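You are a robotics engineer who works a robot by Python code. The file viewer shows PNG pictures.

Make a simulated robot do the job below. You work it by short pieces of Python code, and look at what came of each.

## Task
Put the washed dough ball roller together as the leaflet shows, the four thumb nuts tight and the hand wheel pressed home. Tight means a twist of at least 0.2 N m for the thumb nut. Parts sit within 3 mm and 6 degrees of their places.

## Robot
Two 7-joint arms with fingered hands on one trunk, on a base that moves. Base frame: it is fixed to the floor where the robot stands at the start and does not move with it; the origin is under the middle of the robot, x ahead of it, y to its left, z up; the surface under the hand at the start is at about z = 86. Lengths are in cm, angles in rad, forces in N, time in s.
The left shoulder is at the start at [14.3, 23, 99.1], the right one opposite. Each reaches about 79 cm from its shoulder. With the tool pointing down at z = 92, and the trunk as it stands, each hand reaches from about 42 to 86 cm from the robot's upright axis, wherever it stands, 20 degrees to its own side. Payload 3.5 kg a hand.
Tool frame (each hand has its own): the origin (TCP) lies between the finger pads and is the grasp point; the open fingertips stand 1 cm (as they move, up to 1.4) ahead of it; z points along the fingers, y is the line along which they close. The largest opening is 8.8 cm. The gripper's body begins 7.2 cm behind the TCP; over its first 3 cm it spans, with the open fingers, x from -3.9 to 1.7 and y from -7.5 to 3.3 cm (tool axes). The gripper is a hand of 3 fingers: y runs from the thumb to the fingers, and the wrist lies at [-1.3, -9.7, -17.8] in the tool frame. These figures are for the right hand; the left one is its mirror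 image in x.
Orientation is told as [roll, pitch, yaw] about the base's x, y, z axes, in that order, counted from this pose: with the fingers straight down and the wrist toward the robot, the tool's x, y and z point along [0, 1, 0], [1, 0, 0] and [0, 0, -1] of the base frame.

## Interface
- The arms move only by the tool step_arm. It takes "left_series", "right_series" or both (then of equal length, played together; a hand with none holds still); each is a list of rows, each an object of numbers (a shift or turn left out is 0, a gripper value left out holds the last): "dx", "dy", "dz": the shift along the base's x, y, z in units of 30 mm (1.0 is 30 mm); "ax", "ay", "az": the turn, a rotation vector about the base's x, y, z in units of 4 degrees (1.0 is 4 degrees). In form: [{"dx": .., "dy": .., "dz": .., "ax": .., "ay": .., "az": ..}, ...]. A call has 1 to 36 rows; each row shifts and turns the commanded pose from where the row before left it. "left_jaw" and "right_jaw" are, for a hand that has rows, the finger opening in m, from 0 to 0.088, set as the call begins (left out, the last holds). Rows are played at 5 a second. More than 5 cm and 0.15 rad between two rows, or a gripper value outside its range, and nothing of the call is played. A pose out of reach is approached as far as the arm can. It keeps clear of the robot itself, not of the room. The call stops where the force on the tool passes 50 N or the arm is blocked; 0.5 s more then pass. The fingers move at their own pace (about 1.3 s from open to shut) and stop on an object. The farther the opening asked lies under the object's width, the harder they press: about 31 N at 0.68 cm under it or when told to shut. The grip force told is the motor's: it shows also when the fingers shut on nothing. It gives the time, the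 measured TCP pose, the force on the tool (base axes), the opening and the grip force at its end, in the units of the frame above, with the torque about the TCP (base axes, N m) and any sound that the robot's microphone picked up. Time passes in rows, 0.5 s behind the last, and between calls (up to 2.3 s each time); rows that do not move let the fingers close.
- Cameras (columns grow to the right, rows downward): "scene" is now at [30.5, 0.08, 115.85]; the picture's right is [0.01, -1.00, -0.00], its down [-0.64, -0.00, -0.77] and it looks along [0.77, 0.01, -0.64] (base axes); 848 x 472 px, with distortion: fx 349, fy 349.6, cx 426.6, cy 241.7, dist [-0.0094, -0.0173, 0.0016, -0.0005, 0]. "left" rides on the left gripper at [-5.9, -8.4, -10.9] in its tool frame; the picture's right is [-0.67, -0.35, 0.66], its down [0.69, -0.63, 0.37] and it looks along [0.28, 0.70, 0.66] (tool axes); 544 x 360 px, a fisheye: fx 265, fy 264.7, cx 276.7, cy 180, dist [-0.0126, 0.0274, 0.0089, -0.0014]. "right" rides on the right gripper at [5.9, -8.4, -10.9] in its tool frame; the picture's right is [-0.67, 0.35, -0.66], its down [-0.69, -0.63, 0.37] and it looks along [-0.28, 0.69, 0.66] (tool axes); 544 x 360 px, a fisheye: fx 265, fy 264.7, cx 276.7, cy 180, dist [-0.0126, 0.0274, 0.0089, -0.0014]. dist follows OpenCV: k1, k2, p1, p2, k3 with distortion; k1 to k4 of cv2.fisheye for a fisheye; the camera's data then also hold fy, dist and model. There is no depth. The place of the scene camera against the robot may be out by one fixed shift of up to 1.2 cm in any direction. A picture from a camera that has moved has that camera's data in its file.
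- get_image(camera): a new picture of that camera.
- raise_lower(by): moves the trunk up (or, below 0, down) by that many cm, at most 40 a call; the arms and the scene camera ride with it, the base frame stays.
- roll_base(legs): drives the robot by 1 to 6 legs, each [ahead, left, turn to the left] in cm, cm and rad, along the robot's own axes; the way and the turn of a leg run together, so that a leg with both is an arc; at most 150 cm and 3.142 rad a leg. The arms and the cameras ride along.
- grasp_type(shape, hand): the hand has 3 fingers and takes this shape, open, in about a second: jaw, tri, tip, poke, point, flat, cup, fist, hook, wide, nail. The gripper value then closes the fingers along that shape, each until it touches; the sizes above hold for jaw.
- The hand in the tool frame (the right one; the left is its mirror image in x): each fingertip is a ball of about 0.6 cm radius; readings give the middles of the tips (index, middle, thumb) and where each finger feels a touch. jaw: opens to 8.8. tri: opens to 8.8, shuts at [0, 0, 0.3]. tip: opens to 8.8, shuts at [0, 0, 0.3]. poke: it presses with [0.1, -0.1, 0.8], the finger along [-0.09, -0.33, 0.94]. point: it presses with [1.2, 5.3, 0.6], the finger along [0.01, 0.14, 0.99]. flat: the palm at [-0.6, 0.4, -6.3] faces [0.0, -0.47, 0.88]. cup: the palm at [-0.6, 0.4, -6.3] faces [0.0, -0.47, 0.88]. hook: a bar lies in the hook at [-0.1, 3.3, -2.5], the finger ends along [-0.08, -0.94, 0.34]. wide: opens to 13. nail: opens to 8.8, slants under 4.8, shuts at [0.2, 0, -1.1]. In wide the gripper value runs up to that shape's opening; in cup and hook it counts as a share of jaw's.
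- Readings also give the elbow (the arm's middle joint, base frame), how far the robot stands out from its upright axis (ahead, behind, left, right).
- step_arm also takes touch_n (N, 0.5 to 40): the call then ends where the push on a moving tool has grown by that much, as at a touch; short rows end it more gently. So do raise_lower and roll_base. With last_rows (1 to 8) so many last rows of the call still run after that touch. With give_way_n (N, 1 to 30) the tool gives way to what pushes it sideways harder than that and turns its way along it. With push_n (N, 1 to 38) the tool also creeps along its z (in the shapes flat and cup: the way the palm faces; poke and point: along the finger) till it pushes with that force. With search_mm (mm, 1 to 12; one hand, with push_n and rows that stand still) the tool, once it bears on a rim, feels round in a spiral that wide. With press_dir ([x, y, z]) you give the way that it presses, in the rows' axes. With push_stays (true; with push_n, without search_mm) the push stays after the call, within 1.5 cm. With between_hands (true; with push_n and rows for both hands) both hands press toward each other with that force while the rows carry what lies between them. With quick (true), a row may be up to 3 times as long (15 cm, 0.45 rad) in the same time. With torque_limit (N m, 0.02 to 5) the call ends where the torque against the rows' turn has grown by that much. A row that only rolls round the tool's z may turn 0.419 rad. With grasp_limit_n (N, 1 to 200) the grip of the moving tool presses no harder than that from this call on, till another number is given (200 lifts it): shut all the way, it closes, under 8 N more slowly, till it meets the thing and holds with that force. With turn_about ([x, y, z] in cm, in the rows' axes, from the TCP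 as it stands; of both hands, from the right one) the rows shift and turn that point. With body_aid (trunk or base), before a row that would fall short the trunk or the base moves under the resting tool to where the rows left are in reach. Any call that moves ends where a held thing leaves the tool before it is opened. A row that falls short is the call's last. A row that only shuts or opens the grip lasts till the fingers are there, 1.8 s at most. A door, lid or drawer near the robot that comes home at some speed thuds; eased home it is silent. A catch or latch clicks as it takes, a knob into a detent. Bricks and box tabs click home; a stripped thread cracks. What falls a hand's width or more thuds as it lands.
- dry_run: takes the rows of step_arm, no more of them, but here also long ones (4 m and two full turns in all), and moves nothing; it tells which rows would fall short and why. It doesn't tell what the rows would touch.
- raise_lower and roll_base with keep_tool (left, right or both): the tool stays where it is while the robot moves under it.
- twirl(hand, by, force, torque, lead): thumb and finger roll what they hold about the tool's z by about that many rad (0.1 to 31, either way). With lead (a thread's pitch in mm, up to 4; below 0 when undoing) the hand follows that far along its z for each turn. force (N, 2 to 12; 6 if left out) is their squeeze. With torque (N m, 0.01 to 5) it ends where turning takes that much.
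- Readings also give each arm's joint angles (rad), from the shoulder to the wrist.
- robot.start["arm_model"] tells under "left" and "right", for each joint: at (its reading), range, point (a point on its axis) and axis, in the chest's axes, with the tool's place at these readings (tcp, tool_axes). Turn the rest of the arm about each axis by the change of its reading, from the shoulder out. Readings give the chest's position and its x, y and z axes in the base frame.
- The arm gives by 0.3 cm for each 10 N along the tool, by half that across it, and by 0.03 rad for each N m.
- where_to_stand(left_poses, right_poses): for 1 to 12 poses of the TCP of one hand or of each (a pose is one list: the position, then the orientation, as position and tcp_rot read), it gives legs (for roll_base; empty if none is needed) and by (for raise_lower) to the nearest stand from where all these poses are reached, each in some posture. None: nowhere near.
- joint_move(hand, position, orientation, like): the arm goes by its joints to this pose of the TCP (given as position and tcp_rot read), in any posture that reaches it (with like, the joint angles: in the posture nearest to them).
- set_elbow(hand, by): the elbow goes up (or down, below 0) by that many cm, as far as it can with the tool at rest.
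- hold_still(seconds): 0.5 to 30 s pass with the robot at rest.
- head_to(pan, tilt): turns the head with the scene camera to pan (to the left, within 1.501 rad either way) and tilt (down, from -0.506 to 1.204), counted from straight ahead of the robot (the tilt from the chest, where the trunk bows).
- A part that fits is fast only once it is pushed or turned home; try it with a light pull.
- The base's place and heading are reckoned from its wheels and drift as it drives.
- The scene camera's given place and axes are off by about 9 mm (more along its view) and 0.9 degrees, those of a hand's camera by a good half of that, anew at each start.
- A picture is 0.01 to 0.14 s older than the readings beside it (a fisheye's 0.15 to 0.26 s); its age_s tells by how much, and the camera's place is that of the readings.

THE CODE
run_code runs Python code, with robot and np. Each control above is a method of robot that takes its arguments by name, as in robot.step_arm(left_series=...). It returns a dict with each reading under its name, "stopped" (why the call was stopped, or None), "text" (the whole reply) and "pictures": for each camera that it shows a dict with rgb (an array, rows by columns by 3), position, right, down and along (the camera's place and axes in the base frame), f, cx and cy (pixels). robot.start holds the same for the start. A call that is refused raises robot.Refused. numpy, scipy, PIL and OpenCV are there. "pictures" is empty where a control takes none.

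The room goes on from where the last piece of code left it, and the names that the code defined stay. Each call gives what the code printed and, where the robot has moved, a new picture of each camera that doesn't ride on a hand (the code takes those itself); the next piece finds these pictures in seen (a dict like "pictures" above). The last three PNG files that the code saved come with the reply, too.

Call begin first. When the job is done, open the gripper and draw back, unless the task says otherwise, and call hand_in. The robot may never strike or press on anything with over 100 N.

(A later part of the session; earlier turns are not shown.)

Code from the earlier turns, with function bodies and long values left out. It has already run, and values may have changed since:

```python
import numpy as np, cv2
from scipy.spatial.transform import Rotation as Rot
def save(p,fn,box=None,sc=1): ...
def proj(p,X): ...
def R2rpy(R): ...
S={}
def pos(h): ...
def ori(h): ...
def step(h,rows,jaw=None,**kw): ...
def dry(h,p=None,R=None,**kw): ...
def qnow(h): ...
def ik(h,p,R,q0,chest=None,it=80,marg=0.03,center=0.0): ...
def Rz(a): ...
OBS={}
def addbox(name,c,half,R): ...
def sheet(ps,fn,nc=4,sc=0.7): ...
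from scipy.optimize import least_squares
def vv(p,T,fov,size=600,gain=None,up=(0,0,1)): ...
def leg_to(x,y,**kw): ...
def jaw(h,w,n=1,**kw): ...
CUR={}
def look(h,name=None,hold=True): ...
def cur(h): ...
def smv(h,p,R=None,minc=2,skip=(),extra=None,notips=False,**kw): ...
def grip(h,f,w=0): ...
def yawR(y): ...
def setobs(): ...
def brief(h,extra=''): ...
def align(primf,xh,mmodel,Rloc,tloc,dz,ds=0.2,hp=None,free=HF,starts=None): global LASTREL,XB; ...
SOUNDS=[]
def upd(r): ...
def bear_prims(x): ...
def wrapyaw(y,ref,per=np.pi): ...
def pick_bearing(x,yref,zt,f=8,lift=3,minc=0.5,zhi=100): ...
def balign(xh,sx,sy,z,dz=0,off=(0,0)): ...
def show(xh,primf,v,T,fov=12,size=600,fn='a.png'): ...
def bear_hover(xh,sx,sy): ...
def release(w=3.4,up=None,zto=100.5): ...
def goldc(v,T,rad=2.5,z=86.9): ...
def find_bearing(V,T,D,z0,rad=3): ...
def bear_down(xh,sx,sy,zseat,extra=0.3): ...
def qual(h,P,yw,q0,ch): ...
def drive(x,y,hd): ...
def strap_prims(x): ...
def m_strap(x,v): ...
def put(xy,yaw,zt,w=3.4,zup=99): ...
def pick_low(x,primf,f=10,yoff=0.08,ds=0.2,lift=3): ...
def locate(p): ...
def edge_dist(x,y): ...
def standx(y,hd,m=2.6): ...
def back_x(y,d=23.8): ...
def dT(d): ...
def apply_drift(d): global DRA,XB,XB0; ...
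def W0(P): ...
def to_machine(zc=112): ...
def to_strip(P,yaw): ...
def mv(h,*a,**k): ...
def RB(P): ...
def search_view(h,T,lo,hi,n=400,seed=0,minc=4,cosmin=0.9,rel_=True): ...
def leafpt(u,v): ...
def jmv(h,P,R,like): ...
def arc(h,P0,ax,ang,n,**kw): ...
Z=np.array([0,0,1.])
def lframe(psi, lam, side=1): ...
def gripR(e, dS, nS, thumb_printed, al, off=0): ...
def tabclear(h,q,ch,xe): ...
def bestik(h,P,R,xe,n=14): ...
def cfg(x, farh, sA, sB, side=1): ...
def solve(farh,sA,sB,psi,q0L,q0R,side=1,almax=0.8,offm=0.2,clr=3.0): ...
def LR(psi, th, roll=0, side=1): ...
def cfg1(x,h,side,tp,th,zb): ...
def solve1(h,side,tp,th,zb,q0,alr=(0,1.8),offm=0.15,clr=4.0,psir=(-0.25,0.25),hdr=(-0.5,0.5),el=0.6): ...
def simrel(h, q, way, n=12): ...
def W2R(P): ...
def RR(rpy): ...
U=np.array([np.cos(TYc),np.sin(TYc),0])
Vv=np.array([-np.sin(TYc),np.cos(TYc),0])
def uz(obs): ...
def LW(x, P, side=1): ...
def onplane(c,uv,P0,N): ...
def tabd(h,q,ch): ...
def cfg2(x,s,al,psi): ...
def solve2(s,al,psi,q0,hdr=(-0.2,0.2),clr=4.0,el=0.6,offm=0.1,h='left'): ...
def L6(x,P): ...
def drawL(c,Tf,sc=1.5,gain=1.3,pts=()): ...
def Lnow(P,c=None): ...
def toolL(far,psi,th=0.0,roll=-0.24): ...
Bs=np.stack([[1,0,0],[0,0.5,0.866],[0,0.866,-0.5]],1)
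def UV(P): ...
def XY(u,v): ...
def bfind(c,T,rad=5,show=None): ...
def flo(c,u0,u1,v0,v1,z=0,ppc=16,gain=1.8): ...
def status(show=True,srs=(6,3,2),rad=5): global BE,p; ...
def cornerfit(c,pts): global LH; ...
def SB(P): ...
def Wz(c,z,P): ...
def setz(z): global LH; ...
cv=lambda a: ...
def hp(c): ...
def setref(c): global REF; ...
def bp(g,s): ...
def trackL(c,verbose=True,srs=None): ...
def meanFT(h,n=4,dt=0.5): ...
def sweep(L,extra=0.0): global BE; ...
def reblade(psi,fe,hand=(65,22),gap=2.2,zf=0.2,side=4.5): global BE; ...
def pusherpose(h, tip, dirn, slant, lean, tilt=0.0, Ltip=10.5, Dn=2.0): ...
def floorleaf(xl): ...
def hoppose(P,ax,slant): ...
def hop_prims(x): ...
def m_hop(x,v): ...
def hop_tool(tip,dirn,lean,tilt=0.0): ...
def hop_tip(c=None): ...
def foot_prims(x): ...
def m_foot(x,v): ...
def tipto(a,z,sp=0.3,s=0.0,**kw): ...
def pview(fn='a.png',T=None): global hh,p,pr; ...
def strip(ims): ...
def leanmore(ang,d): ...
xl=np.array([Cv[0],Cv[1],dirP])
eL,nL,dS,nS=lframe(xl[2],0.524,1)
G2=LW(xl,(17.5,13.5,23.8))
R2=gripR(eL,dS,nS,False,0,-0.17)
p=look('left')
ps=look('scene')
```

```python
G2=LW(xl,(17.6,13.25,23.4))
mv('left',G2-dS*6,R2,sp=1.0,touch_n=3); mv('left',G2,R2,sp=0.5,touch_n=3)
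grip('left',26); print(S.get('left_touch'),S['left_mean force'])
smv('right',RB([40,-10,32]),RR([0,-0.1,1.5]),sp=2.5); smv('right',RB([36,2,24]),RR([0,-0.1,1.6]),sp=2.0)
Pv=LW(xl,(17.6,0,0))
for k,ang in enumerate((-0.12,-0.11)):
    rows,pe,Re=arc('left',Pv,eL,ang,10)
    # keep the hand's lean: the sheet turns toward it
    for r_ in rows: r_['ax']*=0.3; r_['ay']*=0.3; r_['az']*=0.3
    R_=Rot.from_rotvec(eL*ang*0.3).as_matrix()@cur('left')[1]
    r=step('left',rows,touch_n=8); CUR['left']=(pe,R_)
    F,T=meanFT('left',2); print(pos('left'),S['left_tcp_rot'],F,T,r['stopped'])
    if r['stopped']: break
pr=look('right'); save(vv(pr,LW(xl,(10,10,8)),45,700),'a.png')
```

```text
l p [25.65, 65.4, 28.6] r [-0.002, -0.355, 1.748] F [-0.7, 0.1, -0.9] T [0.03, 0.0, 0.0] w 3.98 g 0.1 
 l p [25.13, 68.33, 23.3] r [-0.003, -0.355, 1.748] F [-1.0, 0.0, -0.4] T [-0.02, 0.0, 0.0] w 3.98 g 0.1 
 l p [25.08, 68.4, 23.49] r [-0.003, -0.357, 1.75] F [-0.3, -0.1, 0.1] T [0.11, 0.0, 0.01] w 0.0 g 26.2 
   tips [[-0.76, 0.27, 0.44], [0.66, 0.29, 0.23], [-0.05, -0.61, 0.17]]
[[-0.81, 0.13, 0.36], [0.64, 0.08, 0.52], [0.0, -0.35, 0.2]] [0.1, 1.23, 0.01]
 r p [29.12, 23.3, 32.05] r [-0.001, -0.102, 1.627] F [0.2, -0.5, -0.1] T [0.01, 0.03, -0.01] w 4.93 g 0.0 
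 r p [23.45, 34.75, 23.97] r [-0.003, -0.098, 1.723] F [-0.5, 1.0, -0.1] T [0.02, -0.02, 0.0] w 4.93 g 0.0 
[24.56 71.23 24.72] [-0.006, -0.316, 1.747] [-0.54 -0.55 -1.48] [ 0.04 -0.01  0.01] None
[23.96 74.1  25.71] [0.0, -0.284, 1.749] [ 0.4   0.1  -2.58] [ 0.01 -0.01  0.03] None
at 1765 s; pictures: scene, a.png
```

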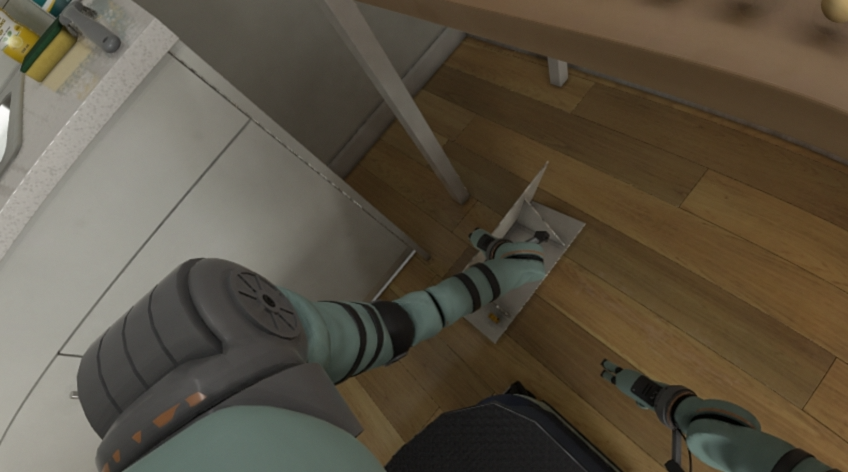

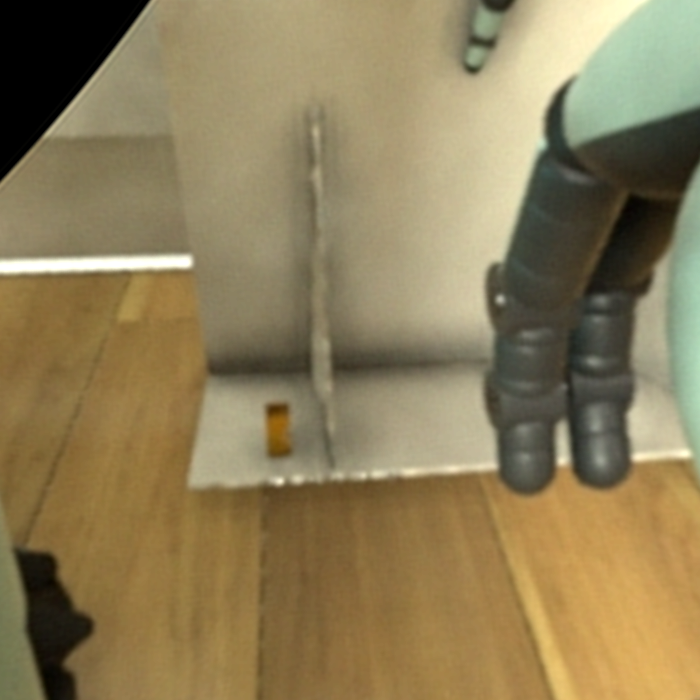

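```python
mv('left',d=Z*1.5,sp=0.15); mv('left',d=Z*3.5,sp=0.3); F,T=meanFT('left',4); print(F,T,S['left_fingertips'])
pr=look('right'); ps=look('scene'); sheet([vv(pr,LW(xl,(10,10,12)),45,600),vv(ps,LW(xl,(15,10,14)),60,600)],'a.png',nc=2,sc=1.1)
```

```text
l p [24.19, 74.03, 27.31] r [0.0, -0.284, 1.749] F [-0.8, 0.0, -3.1] T [0.03, 0.0, -0.01] w 0.0 g 25.8 
 l p [24.13, 74.03, 30.95] r [-0.002, -0.283, 1.748] F [0.1, 0.1, -3.0] T [0.01, 0.07, -0.01] w 0.0 g 26.2 
[ 0.1  -0.07 -3.5 ] [ 0.    0.01 -0.01] [[-0.76, 0.44, 0.37], [0.85, 0.37, 0.44], [-0.06, -0.49, 0.18]]
at 1774 s; pictures: scene, a.png
```

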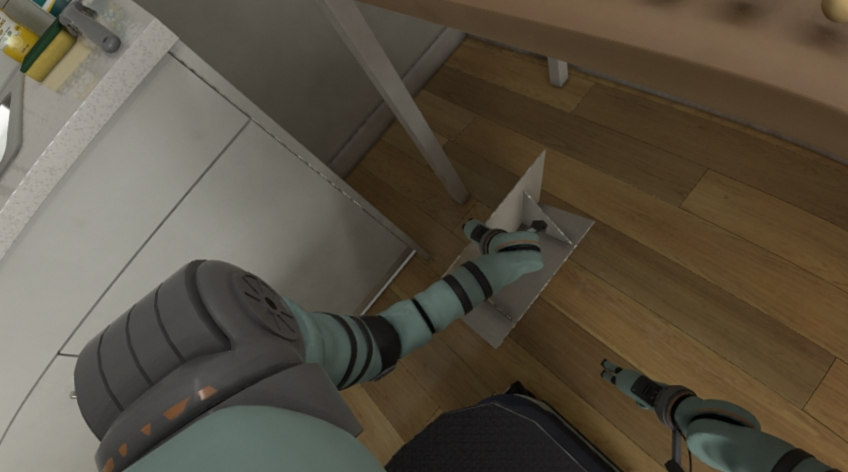

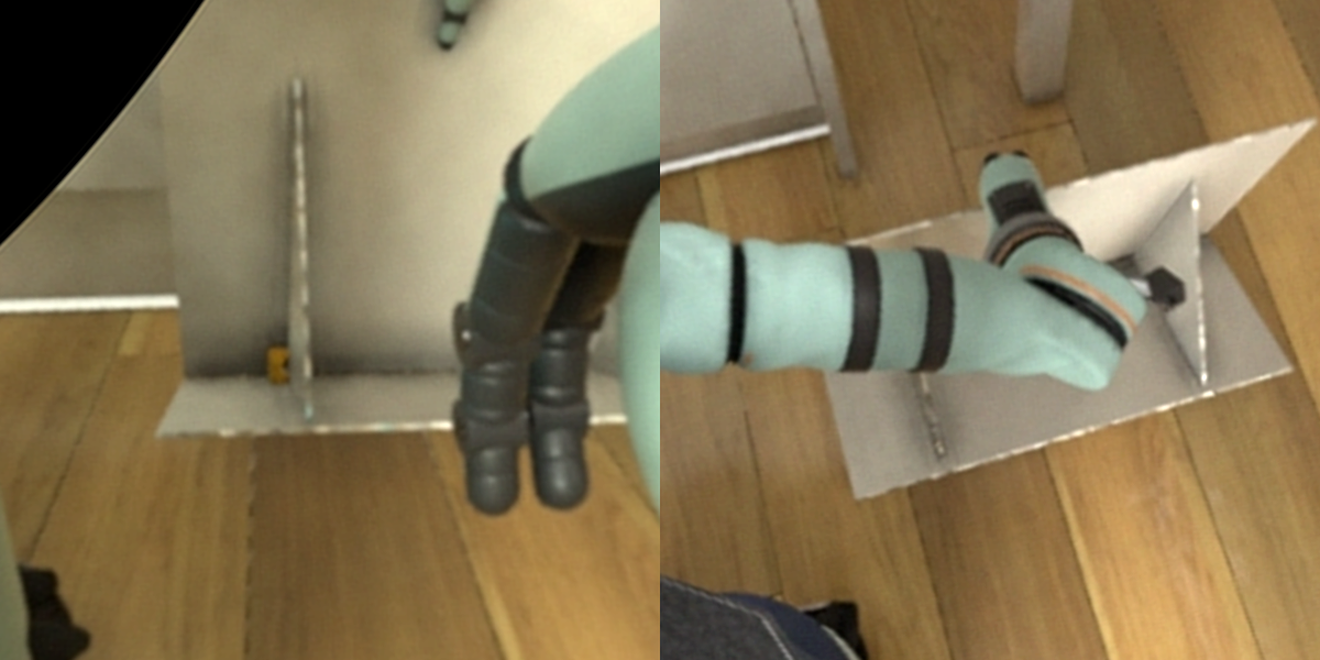

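```python
smv('right',RB([40,-14,32]),RR([0,0,1.3]),sp=2.5); smv('right',RB([34,-34,42]),RR([0,0,0.7]),sp=2.5)
for n in('fsheet','ffoot','fg0','fg1','fh0','fh1'): OBS.pop(n,None)
leg_to(*XY(-36,10),touch_n=6); CUR.clear()
hp_=-0.22
mv('left',RB([50,34,38]),RR([0,hp_,1.2]),sp=0.8,asp=0.03,touch_n=6)
mv('left',RB([50,20,48]),RR([0,hp_,0.0]),sp=0.8,asp=0.03,touch_n=6); print(qnow('left'))
upd(robot.head_to(pan=0.45,tilt=0.9)); F,T=meanFT('left',2); print(F,T)
p=look('left'); save(p,'a.png',sc=1.5)
```

```text
r p [29.56, 19.49, 32.0] r [0.008, -0.004, 1.423] F [-0.6, 0.1, -0.6] T [0.0, -0.01, 0.0] w 4.93 g 0.1 
 r p [26.04, -1.04, 42.06] r [0.004, -0.001, 0.831] F [0.4, 0.1, 0.3] T [0.01, 0.0, -0.01] w 4.93 g 0.0 
 l p [8.67, 45.65, 38.16] r [-0.002, -0.217, 1.324] F [-0.8, 0.4, -3.5] T [0.04, 0.02, -0.01] w 0.0 g 26.0 
 l p [10.23, 31.57, 47.88] r [-0.002, -0.22, 0.127] F [0.4, 0.6, -3.2] T [0.02, 0.0, 0.0] w 0.0 g 26.0 
[ 0.51  0.91 -0.67  2.24  0.2  -1.41  1.62]
[ 0.11  0.23 -3.01] [ 0.01 -0.01 -0.01]
at 1803 s; pictures: scene, a.png
```

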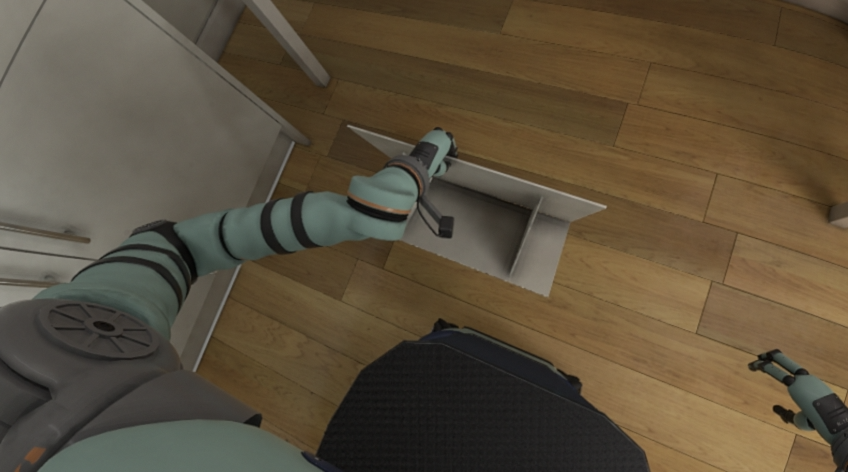

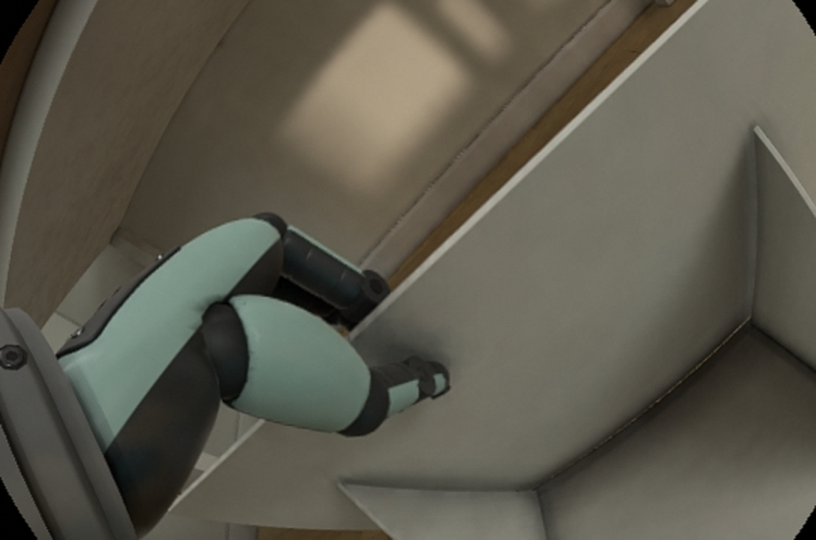

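```python
r=upd(robot.raise_lower(by=20,touch_n=10)); r=upd(robot.raise_lower(by=19,touch_n=10)); CUR.clear(); brief('left'); brief('right')
smv('right',RB([44,-34,100]),RR([0,0,0.2]),sp=3); smv('right',RB([42,-36,135]),RR([0,0,0.3]),sp=3); print(qnow('right'))
print(dry('left',RB([55,18.5,121]),RR([0,hp_,0])))
mv('left',RB([55,18.5,121]),RR([0,hp_,0]),sp=1.0,touch_n=6); print(qnow('left'))
upd(robot.head_to(pan=0.3,tilt=0.8)); ps=look('scene'); save(vv(ps,pos('left')-Z*18+Vv*8-U*3,40,700),'a.png')
```

```text
l p [10.08, 31.59, 86.91] r [-0.002, -0.22, 0.128] F [-0.8, -0.1, -3.0] T [0.04, 0.0, 0.0] w 0.0 g 25.9 
 r p [1.51, -24.05, 81.11] r [0.004, 0.0, 0.819] F [0.3, -0.2, 0.3] T [0.0, -0.02, -0.04] w 4.93 g 0.0 
 r p [10.87, -22.63, 99.83] r [-0.006, 0.003, 0.327] F [0.3, -0.3, -0.1] T [-0.01, 0.01, 0.01] w 4.93 g 0.0 
 r p [9.17, -24.91, 134.89] r [-0.001, -0.001, 0.422] F [-0.5, 0.3, 0.8] T [0.01, 0.01, -0.01] w 4.93 g 0.0 
[ 1.29  1.75 -0.79  1.88  2.26 -1.51  0.7 ]
every row is in reach
left fingertips at the last pose, as now bent (base frame): [[16.2, 30.2, 120.6], [15.9, 31.7, 120.6], [15.1, 30.7, 120.5]]
 l p [15.33, 31.13, 120.73] r [-0.002, -0.22, 0.116] F [-0.4, 0.3, -3.6] T [0.0, -0.05, 0.0] w 0.0 g 26.8 
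[ 0.79  0.21 -0.    1.88  0.89 -2.2   1.03]
at 1850 s; pictures: scene, a.png
```

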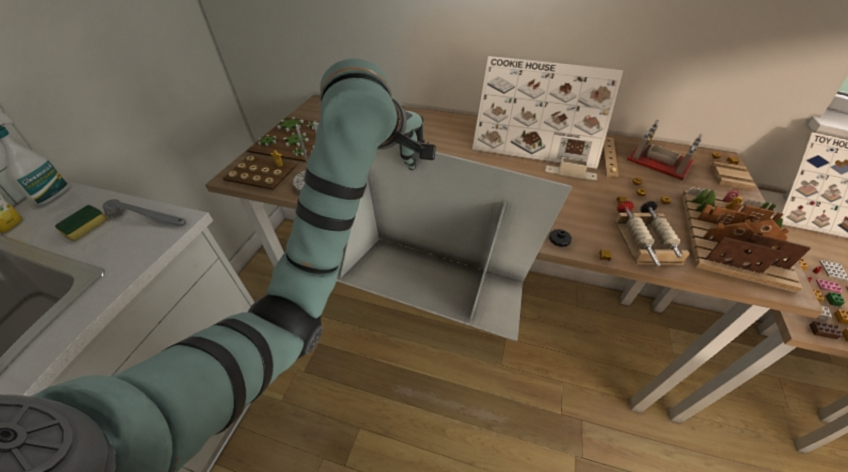

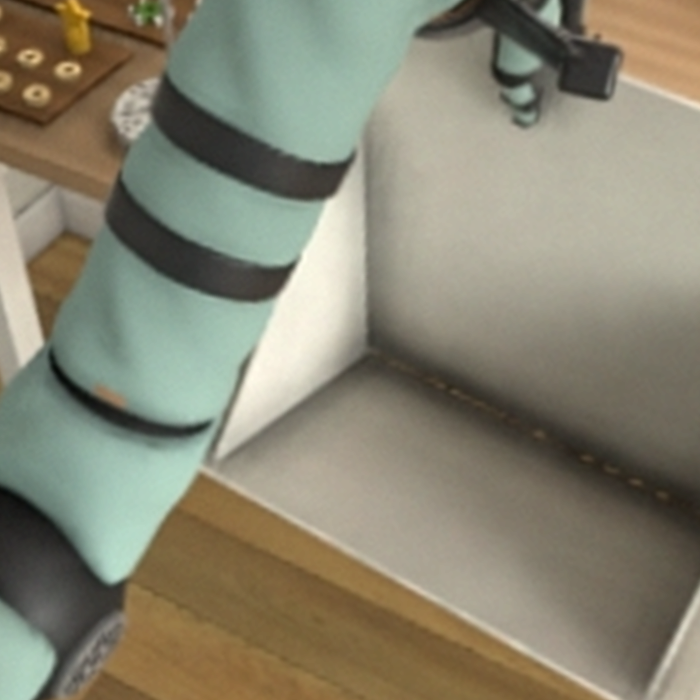

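```python
print(SOUNDS[-3:]); F,T=meanFT('left',6); print(F)
leg_to(*XY(-20,-8),touch_n=6); leg_to(*XY(11.5,-8),touch_n=6); CUR.clear(); print(UV(pos('left')),S['robot x, y, heading'])
upd(robot.head_to(pan=0.2,tilt=0.85)); ps=look('scene'); p=look('left'); save(p,'a.png',sc=1.5)
```

```text
[(842.2, 'heard: thud, thud'), (846.9, 'heard: thud')]
[-0.    0.01 -3.41]
[67.   10.28] [12.54, -7.05, 0.109]
at 1867 s; pictures: scene, a.png
```

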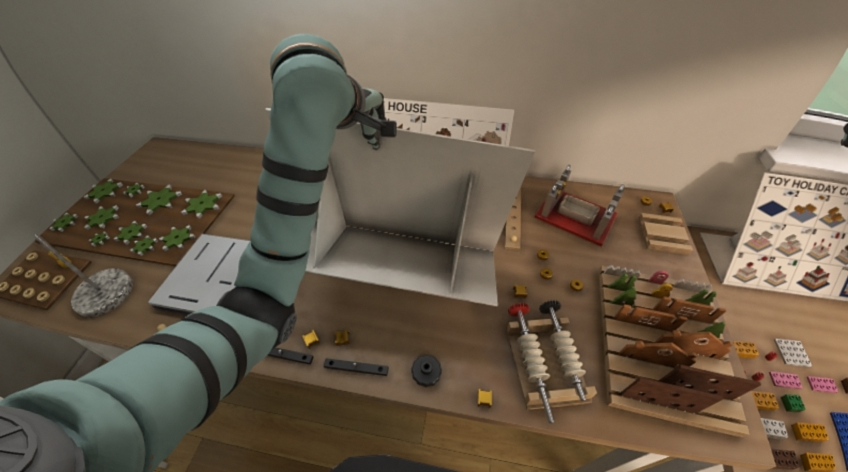

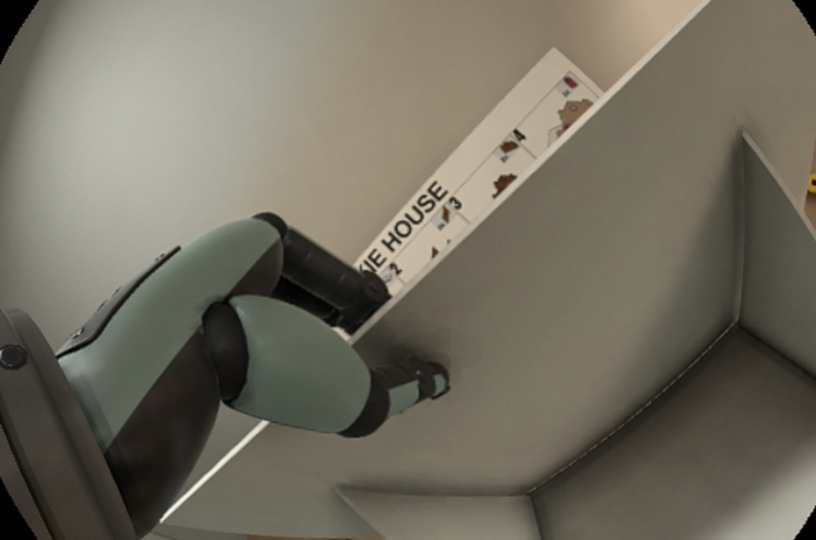

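```python
obs=[(ps,(42,15,26.3),(533,150)),(ps,(42,19.3,0.3),(497,304)),(ps,(33.5,12.4,20.8),(471,172)),(ps,(33.5,17.7,0.3),(451,291)),(ps,(0,15,26.3),(266,108)),(ps,(8.6,0.6,0.3),(346,226)),
     (p,(33.4,12.4,20.8),(745/1.5,132/1.5)),(p,(8.5,12.4,20.8),(337/1.5,486/1.5)),(p,(33.3,0.6,0.3),(738/1.5,322/1.5)),(p,(8.6,0.6,0.3),(528/1.5,494/1.5))]
f=lambda x:np.concatenate([(proj(c,L6(x,P))[0]-uv)*(0.5 if c is p else 1) for c,P,uv in obs])
r=least_squares(f,[68,36,94,-1.45,0,-0.3]); x6=r.x; print(x6,r.fun.round(1))
for P in((0,0,0),(42,0,0),(42,19.3,0)): print(UV(L6(x6,P)),L6(x6,P)[2])
print('grip',(pos('left')-x6[:3])@LR(*x6[3:]))
```

```text
[66.65 37.76 95.27 -1.44  0.07 -0.36] [ 1.1  0.   0.3  0.2  0.6 -0.8 -1.1 -1.1  1.1  0.8  2.1 -0.4 -0.4  1.  -1.6  1.3 -0.2  1.8  0.2  0.4]
[70.59 29.74] 95.26979994692692
[ 71.38 -12.14] 92.26942693816416
[ 53.35 -12.97] 99.09905017585574
grip [17.56 13.25 23.63]
at 1867 s; pictures: none, as the robot has not moved
```

```python
P,R=cur('left'); eL,nL,_,_=lframe(x6[3],0.524,1)
mv('left',[P[0]+0.5,P[1],115.0],sp=0.6,touch_n=5)
P,R=cur('left'); mv('left',[P[0],P[1],113.2],Rot.from_rotvec(-nL*0.05).as_matrix()@R,sp=0.25,touch_n=5)
for k in range(7):
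    F,T=meanFT('left',2); print(cur('left')[0][2].round(2),F,T)
    if F[2]>-1.2: break
    mv('left',d=[0,0,-0.15],sp=0.15,quiet=True)
P,R=cur('left'); Pv=P+nL*4.4; Pv[2]=86.03
for k,ang in enumerate((0.16,0.15,0.02,0.015,0.015,0.015)):
    rows,pe,Re=arc('left',Pv,eL,ang,9 if ang>0.05 else 2)
    for r_ in rows: r_['ax']*=0.5; r_['ay']*=0.5; r_['az']*=0.5
    R_=Rot.from_rotvec(eL*ang*0.5).as_matrix()@cur('left')[1]
    r=step('left',rows,touch_n=6); CUR['left']=(pe,R_)
    F,T=meanFT('left',2); print(pos('left'),S['left_tcp_rot'],F,r['stopped'] is not None)
    if r['stopped'] or (k>=1 and F[2]>-0.2 and pos('left')[2]<109.8): break
```

```text
l p [65.78, 17.96, 114.91] r [-0.002, -0.221, 0.112] F [-0.7, 0.3, -3.4] T [0.02, 0.02, 0.06] w 0.0 g 25.9 
 l p [65.77, 18.0, 113.31] r [-0.051, -0.22, 0.122] F [0.2, 0.3, -3.4] T [-0.02, -0.04, 0.02] w 0.0 g 26.4 
113.2 [ 0.11 -0.27 -3.21] [-0.01 -0.01 -0.02]
113.05 [ 0.04  0.07 -3.14] [ 0.01 -0.01 -0.01]
112.9 [ 0.16  0.13 -3.31] [-0.01 -0.02 -0.01]
112.75 [ 0.04  0.32 -2.07] [ 0.01 -0.04 -0.01]
112.6 [-0.81  0.71  0.46] [ 0.03  0.   -0.01]
[ 61.68  17.47 111.7 ] [-0.048, -0.297, 0.12] [-0.83 -0.58  1.52] False
[ 58.02  17.01 110.13] [-0.045, -0.373, 0.117] [-1.07  0.18  1.03] False
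[ 57.39  16.84 110.  ] [-0.051, -0.383, 0.122] [-0.94  0.23  0.69] False
[ 57.04  16.91 109.63] [-0.049, -0.395, 0.119] [-1.25 -0.8   0.97] False
at 1890 s; pictures: scene
```

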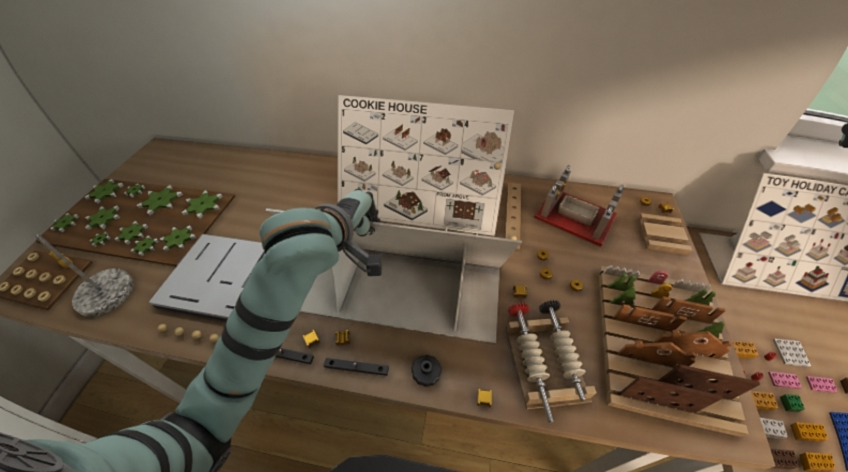

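```python
jaw('left',4.0,n=3); brief('left')
eL,nL,dS,nS=lframe(x6[3],0.524,1)
mv('left',d=-dS*6,sp=0.8,touch_n=3)
def LT(x,P): return LW(x,P)+Z*86.03
xt=np.array([*(L6(x6,(0,0,0))[:2]+[0.5,0]),x6[3]])
def tableleaf(xl):
    M=LR(xl[2],0); Rs=M@Bs
    addbox('fsheet',LT(xl,SB((21,15.1,0.2))),[21,15.1,0.25],Rs)
    for i,a in enumerate((8.4,33.5)):
        addbox('fg%d'%i,LT(xl,(a,10,3)),[0.2,7.3,3],M); addbox('fh%d'%i,LT(xl,(a,11.5,10)),[0.2,4.6,4],M); addbox('fi%d'%i,LT(xl,(a,12,17)),[0.2,2.2,3.5],M)
tableleaf(xt)
smv('left',d=None,p=LT(xt,(2,24,30)),R=yawR(0.13),sp=2.0)
smv('left',LT(xt,(-2,22,12)),yawR(0.13),sp=2.0); print(qnow('left'),S['left_elbow'])
p=look('left'); ps=look('scene'); save(drawL(p,lambda P:LT(xt,P),2),'a.png')
```

```text
l p [57.0, 16.97, 109.74] r [-0.049, -0.392, 0.12] F [0.6, 0.5, -0.4] T [-0.01, -0.03, -0.01] w 4.04 g 0.1 
 l p [54.23, 16.57, 114.66] r [-0.049, -0.392, 0.12] F [0.2, -0.1, 0.8] T [-0.02, 0.0, -0.03] w 4.04 g 0.1 
 l p [43.75, 32.61, 116.18] r [-0.005, -0.001, 0.134] F [0.7, -0.4, -0.6] T [-0.02, 0.0, 0.03] w 4.04 g 0.0 
 l p [45.01, 36.76, 98.06] r [0.002, 0.002, 0.132] F [0.3, -0.1, 0.5] T [-0.01, 0.01, -0.02] w 4.04 g 0.1 
[-0.05  0.33  0.38  2.06  1.03 -1.77  0.4 ] [10.7, 28.02, 103.79]
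at 1901 s; pictures: scene, a.png
```

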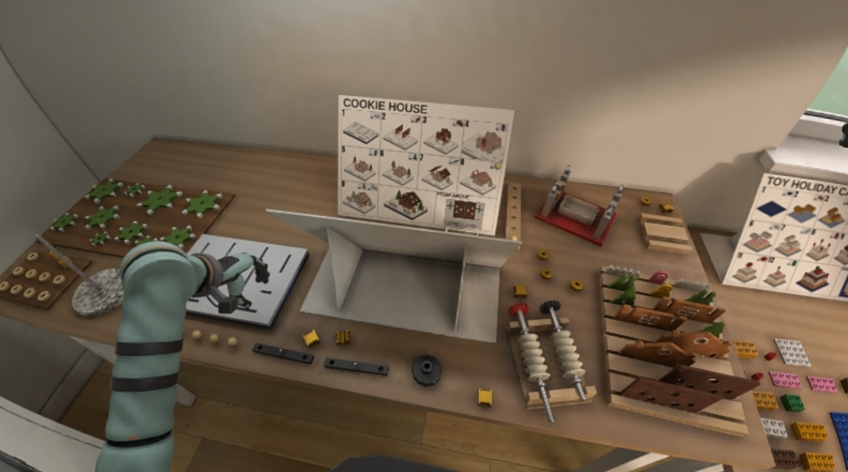

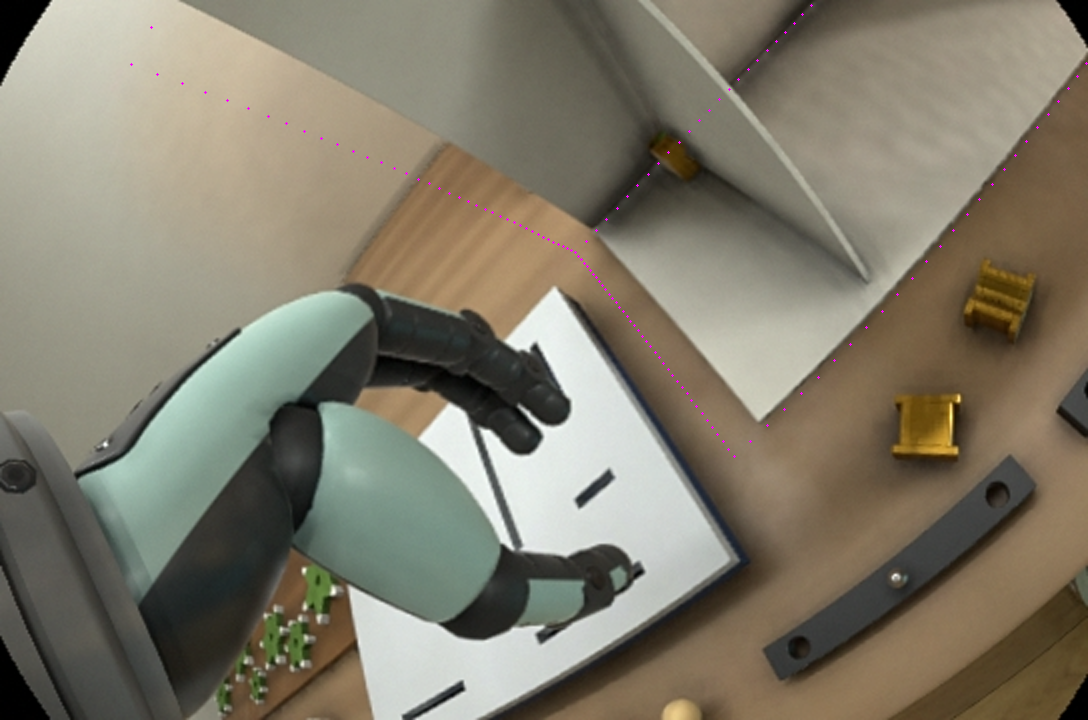

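```python
obs=[(ps,(42,19.3,0.3),(497,341)),(ps,(42,15,26.3),(522,241)),(ps,(0,15,26.3),(266,211)),(p,(0,19.3,0.3),(380,210.5)),(p,(0,0.3,0.3),(295.5,115.5))]
r=least_squares(lambda x:np.concatenate([(proj(c,LT(x,P))[0]-uv) for c,P,uv in obs]),xt); xt=r.x; print(xt,r.fun.round(1),UV(LT(xt,(0,19.3,0))),UV(LT(xt,(42,19.3,0)))); tableleaf(xt)
eL,nL,dS,nS=lframe(xt[2],0.524,1); G3=LT(xt,(20.3,13.25,23.4)); R3=gripR(eL,dS,nS,False,0,-0.05)
smv('left',LT(xt,(2,24,31)),yawR(0.13),sp=2.0); smv('left',G3-dS*7,R3,sp=2.0)
mv('left',G3,R3,sp=0.5,touch_n=3); grip('left',24); print(S.get('left_touch'),S['left_mean force'],qnow('left'),S['left_elbow'])
p0=look('left')
r=step('left',[{}]*4,push_n=4,press_dir=[0,0,-1]); brief('left')
d=-nL*0.2/3; a=np.degrees(eL*0.2/24)/4
row=dict(dx=float(d[0]),dy=float(d[1]),dz=0.0,ax=float(a[0]),ay=float(a[1]),az=0.0)
r=step('left',[row]*14,push_n=4,press_dir=[0,0,-1]); brief('left'); CUR.clear()
p=look('left'); sheet([p0,p],'a.png',nc=2,sc=1.4)
```

```text
[67.54 35.86 -1.43] [-0.6  0.5 -0.1 -0.8  1.  -1.7  0.5  1.   0.3 -0.2] [51.96 27.29] [ 52.96 -14.7 ]
 l p [44.33, 30.51, 116.94] r [-0.003, -0.002, 0.126] F [0.8, -0.4, 0.4] T [-0.03, 0.02, 0.02] w 4.04 g 0.1 
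 l p [53.77, 13.34, 115.41] r [0.006, -0.479, 0.134] F [-0.1, 0.6, -0.5] T [-0.01, -0.03, 0.02] w 4.04 g 0.1 
 l p [57.42, 13.96, 109.46] r [0.006, -0.479, 0.134] F [0.0, -0.1, -0.4] T [0.01, -0.03, 0.01] w 4.04 g 0.0 
 l p [57.44, 13.94, 109.48] r [0.005, -0.481, 0.135] F [0.9, -0.4, 0.3] T [-0.01, -0.02, 0.0] w 0.0 g 24.4 
   tips [[-0.7, 0.49, 0.27], [0.8, 0.39, 0.3], [0.01, -0.55, 0.26]]
[[-0.67, 0.13, 0.29], [0.79, 0.15, 0.33], [-0.05, -0.24, 0.21]] [0.97, -0.26, -0.33] [ 0.39  0.57 -0.58  2.23  0.37 -1.67  1.4 ] [23.38, 32.47, 109.08]
 l p [57.41, 13.93, 109.44] r [0.003, -0.481, 0.133] F [1.1, -0.3, 4.0] T [0.01, -0.06, 0.0] w 0.0 g 24.4 
 l p [54.66, 13.57, 109.84] r [0.002, -0.597, 0.136] F [1.9, 0.1, 6.9] T [0.0, -0.08, 0.0] w 0.0 g 23.7
at 1918 s; pictures: scene, a.png
```

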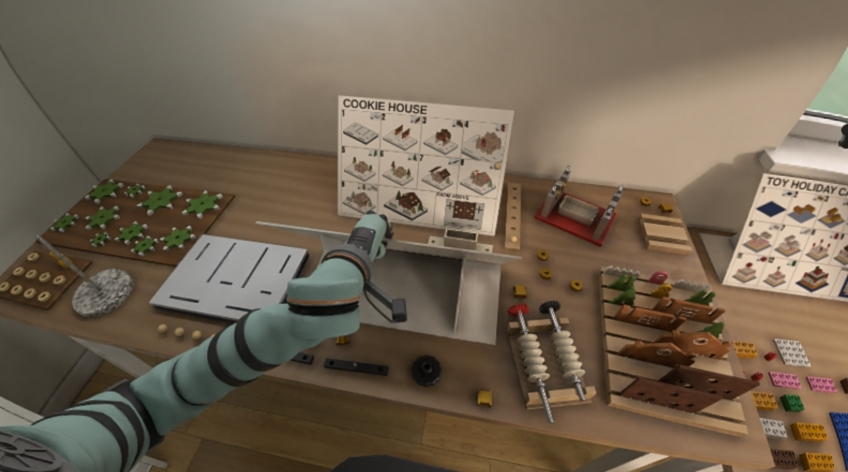

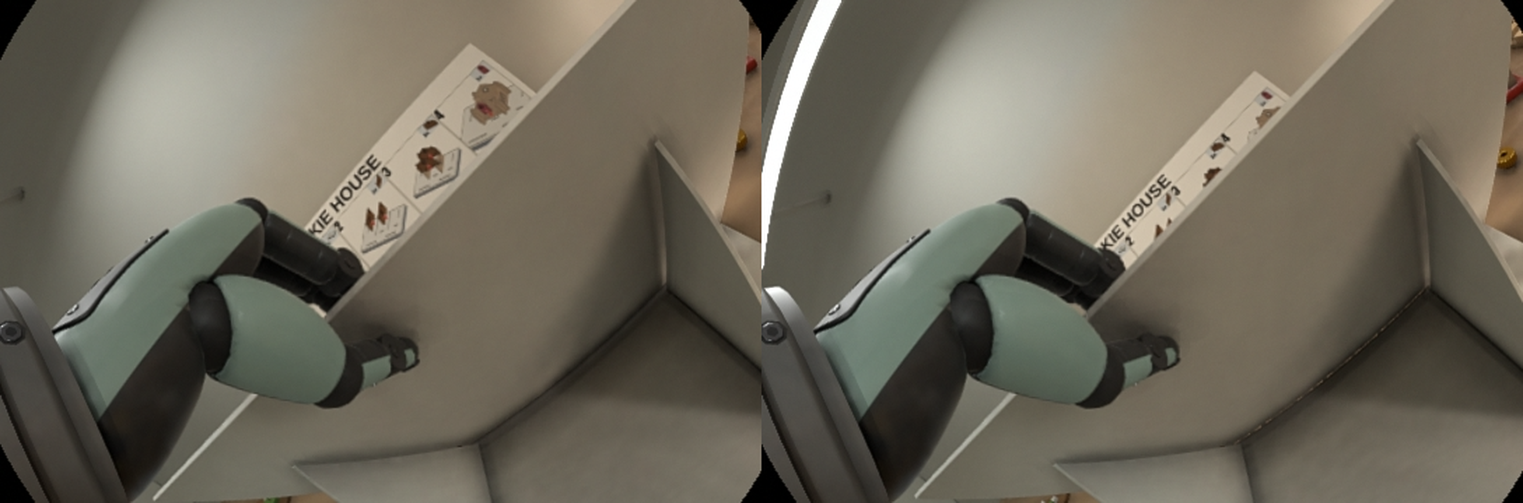

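```python
def tiltrows(dx,n):
    d=-nL*dx/3; a=np.degrees(eL*dx/24*0.7)/4
    return [dict(dx=float(d[0]),dy=float(d[1]),dz=0.0,ax=float(a[0]),ay=float(a[1]),az=0.0)]*n
print(dry('left',pos('left')-nL*4.6,Rot.from_rotvec(eL*0.135).as_matrix()@ori('left')).split('\n')[0])
r=step('left',tiltrows(0.2,8),push_n=3.5,press_dir=[0,0,-1]); brief('left')
for k in range(4):
    r=step('left',tiltrows(0.06,12)+[{}]*4,push_n=3.5,press_dir=[0,0,-1]); brief('left'); CUR.clear()
    F,T=meanFT('left',2); print(F)
p=look('left'); save(p,'a.png',sc=1.4)
```

```text
every row is in reach
 l p [53.15, 13.31, 109.93] r [-0.002, -0.644, 0.136] F [2.4, 2.4, 3.5] T [-0.04, -0.09, 0.06] w 0.0 g 24.4 
 l p [52.28, 13.28, 110.1] r [-0.002, -0.656, 0.14] F [1.9, 0.5, 4.3] T [0.02, -0.1, 0.04] w 0.0 g 23.8 
[1.82 0.17 4.53]
 l p [51.61, 13.14, 110.15] r [-0.001, -0.678, 0.139] F [2.3, 1.4, 5.3] T [-0.04, -0.05, 0.02] w 0.0 g 23.8 
[1.9  0.71 4.53]
 l p [50.76, 12.98, 110.22] r [-0.005, -0.707, 0.144] F [1.3, 1.3, 1.5] T [0.02, -0.01, 0.03] w 0.0 g 23.7 
[1.44 0.57 2.63]
 l p [50.11, 12.8, 110.15] r [-0.004, -0.728, 0.14] F [0.9, -0.7, 5.1] T [-0.04, -0.07, 0.06] w 0.0 g 24.0 
[0.77 0.28 4.64]
at 1939 s; pictures: scene, a.png
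```

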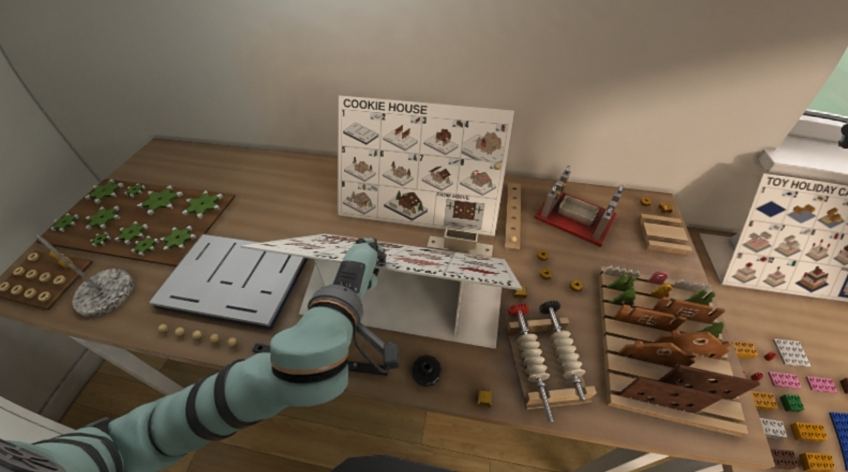

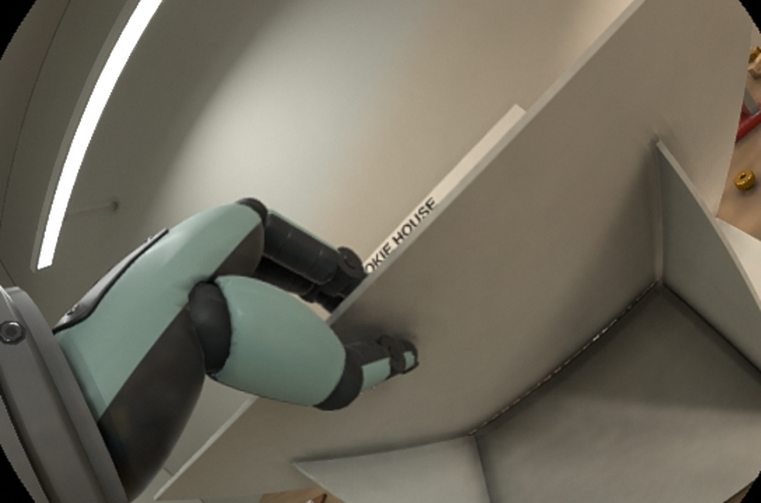

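```python
import inspect
print(brief() if callable(brief) else '')
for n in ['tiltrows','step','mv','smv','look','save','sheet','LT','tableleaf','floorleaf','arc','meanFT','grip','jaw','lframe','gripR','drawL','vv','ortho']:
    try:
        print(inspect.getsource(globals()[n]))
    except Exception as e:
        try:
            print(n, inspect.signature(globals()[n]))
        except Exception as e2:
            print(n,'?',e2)
```

```text
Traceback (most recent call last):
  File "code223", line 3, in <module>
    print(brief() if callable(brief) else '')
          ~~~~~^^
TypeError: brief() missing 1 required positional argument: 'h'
at 1939 s; pictures: none, as the robot has not moved
```

```python
import inspect, types
out=[]
for n,v in list(globals().items()):
    if isinstance(v,types.FunctionType):
        try:
            out.append(n+str(inspect.signature(v)))
        except Exception as e: out.append(n)
print('\n'.join(out))
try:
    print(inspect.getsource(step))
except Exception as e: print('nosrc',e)
print({k:(v if k not in('pictures','text') else '..') for k,v in S.items()})
```

```text
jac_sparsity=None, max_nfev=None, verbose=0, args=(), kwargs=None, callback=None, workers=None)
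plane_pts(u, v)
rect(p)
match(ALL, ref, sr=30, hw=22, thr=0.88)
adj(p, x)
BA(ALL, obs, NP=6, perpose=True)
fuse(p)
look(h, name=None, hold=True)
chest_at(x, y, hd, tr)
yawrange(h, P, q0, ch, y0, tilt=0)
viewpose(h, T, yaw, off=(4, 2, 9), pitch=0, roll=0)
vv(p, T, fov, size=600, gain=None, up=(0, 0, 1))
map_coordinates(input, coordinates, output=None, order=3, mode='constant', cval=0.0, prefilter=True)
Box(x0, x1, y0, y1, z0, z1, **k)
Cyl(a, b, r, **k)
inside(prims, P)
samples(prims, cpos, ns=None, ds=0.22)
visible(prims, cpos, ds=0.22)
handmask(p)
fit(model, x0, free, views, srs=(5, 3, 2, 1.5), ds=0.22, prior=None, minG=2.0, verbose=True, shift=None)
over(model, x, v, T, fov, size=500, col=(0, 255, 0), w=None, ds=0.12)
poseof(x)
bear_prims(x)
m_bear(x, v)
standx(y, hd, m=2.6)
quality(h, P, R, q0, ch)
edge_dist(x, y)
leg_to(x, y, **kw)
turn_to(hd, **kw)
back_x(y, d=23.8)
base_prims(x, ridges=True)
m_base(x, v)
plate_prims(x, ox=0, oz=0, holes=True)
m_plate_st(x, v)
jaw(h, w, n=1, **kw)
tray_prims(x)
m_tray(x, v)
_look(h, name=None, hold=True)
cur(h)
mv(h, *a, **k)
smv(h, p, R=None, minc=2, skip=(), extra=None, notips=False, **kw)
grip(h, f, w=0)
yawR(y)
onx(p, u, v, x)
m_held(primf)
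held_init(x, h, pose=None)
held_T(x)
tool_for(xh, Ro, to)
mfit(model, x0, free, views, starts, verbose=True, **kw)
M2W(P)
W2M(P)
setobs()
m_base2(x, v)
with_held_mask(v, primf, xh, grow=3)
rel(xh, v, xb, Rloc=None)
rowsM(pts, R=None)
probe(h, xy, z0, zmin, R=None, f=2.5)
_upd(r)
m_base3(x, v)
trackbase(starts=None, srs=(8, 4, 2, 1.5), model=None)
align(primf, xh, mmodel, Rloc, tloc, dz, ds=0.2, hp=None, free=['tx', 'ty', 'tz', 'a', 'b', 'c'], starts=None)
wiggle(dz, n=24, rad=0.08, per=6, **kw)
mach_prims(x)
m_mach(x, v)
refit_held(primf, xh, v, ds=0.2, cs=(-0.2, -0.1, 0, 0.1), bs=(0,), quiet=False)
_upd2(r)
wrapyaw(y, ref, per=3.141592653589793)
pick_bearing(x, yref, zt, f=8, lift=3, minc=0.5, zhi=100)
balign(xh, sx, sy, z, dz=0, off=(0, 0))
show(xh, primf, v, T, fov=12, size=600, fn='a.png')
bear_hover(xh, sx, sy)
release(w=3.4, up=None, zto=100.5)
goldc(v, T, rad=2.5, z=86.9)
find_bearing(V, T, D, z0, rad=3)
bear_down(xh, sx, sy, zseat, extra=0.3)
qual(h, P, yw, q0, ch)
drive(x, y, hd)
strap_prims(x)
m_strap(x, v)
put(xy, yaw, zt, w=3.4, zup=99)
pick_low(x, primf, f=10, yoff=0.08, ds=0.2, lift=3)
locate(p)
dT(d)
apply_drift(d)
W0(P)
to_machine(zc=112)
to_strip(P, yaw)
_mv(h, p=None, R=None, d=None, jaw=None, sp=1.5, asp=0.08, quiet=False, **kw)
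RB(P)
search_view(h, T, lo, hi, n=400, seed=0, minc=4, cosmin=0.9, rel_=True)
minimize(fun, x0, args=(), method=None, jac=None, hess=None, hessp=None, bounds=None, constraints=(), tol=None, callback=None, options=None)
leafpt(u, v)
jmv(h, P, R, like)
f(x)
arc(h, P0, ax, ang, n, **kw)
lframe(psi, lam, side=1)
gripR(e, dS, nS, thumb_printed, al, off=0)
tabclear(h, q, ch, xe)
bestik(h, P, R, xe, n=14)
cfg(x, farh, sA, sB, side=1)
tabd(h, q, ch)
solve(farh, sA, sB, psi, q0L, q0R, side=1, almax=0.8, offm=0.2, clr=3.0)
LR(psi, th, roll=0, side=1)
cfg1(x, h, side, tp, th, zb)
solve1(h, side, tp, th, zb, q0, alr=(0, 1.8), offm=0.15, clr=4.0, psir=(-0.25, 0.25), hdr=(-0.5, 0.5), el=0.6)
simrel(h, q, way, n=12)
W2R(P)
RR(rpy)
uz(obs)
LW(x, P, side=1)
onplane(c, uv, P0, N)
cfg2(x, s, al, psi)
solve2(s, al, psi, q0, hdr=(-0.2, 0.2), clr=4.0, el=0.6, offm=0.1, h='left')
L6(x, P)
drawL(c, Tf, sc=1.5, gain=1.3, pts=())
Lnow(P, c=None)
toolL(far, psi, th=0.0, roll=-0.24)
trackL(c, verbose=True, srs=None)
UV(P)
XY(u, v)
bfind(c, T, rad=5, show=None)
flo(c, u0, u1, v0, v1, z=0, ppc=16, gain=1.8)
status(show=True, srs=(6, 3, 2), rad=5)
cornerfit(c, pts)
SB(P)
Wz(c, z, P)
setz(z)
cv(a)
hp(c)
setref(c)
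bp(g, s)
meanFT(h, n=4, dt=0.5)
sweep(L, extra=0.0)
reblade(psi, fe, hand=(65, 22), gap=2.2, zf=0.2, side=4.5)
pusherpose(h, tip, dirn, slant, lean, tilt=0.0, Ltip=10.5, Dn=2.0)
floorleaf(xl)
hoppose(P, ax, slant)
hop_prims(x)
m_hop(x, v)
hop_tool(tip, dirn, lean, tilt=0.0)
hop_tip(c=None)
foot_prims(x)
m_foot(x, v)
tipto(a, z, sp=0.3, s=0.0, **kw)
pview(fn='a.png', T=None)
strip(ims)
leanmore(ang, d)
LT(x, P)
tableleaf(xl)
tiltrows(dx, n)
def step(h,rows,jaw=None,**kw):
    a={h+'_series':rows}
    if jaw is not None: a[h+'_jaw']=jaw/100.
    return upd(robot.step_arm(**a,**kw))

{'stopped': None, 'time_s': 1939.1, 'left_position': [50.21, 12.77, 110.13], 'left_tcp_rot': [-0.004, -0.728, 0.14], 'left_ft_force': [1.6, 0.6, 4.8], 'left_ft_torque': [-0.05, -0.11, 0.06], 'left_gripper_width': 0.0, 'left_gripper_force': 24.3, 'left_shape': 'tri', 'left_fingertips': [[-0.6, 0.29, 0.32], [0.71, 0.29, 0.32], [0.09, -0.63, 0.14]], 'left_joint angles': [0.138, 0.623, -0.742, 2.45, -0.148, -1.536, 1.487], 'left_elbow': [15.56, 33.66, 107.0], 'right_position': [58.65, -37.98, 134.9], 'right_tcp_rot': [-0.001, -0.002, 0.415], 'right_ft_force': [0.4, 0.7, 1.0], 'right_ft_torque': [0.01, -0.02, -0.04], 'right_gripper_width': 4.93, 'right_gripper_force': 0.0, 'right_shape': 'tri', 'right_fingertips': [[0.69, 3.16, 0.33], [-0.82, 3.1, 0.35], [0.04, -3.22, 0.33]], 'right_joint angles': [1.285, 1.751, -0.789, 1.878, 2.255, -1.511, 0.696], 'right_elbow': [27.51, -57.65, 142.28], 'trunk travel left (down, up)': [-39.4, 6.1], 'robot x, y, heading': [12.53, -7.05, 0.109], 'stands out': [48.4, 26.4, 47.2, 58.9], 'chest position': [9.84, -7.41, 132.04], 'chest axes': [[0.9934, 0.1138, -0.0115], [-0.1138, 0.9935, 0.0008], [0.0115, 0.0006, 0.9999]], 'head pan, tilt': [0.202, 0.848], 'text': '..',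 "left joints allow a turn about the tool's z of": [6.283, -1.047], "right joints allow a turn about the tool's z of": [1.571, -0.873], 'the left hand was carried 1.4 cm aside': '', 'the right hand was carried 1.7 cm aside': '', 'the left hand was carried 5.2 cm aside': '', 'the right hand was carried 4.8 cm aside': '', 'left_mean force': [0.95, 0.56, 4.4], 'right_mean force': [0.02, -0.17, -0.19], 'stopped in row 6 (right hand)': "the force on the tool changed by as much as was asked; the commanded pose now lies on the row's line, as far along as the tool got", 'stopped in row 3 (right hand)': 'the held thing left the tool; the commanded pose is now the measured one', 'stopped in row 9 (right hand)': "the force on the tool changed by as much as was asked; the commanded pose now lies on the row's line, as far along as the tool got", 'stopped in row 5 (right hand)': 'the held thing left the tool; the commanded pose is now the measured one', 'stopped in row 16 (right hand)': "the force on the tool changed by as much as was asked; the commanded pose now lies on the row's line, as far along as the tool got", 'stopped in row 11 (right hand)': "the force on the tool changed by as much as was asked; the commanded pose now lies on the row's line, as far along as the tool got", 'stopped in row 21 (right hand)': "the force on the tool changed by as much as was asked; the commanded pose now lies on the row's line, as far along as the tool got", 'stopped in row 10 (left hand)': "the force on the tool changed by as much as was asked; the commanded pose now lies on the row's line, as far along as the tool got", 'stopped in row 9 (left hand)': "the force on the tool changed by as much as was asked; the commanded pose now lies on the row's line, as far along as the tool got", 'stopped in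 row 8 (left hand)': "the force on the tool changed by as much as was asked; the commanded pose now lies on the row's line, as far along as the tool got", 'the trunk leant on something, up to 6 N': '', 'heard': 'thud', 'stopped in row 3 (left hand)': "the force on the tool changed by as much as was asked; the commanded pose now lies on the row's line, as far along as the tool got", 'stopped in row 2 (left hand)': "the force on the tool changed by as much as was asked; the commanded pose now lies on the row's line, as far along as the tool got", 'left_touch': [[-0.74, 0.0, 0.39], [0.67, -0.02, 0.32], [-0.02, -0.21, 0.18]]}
at 1939 s; pictures: none, as the robot has not moved
```

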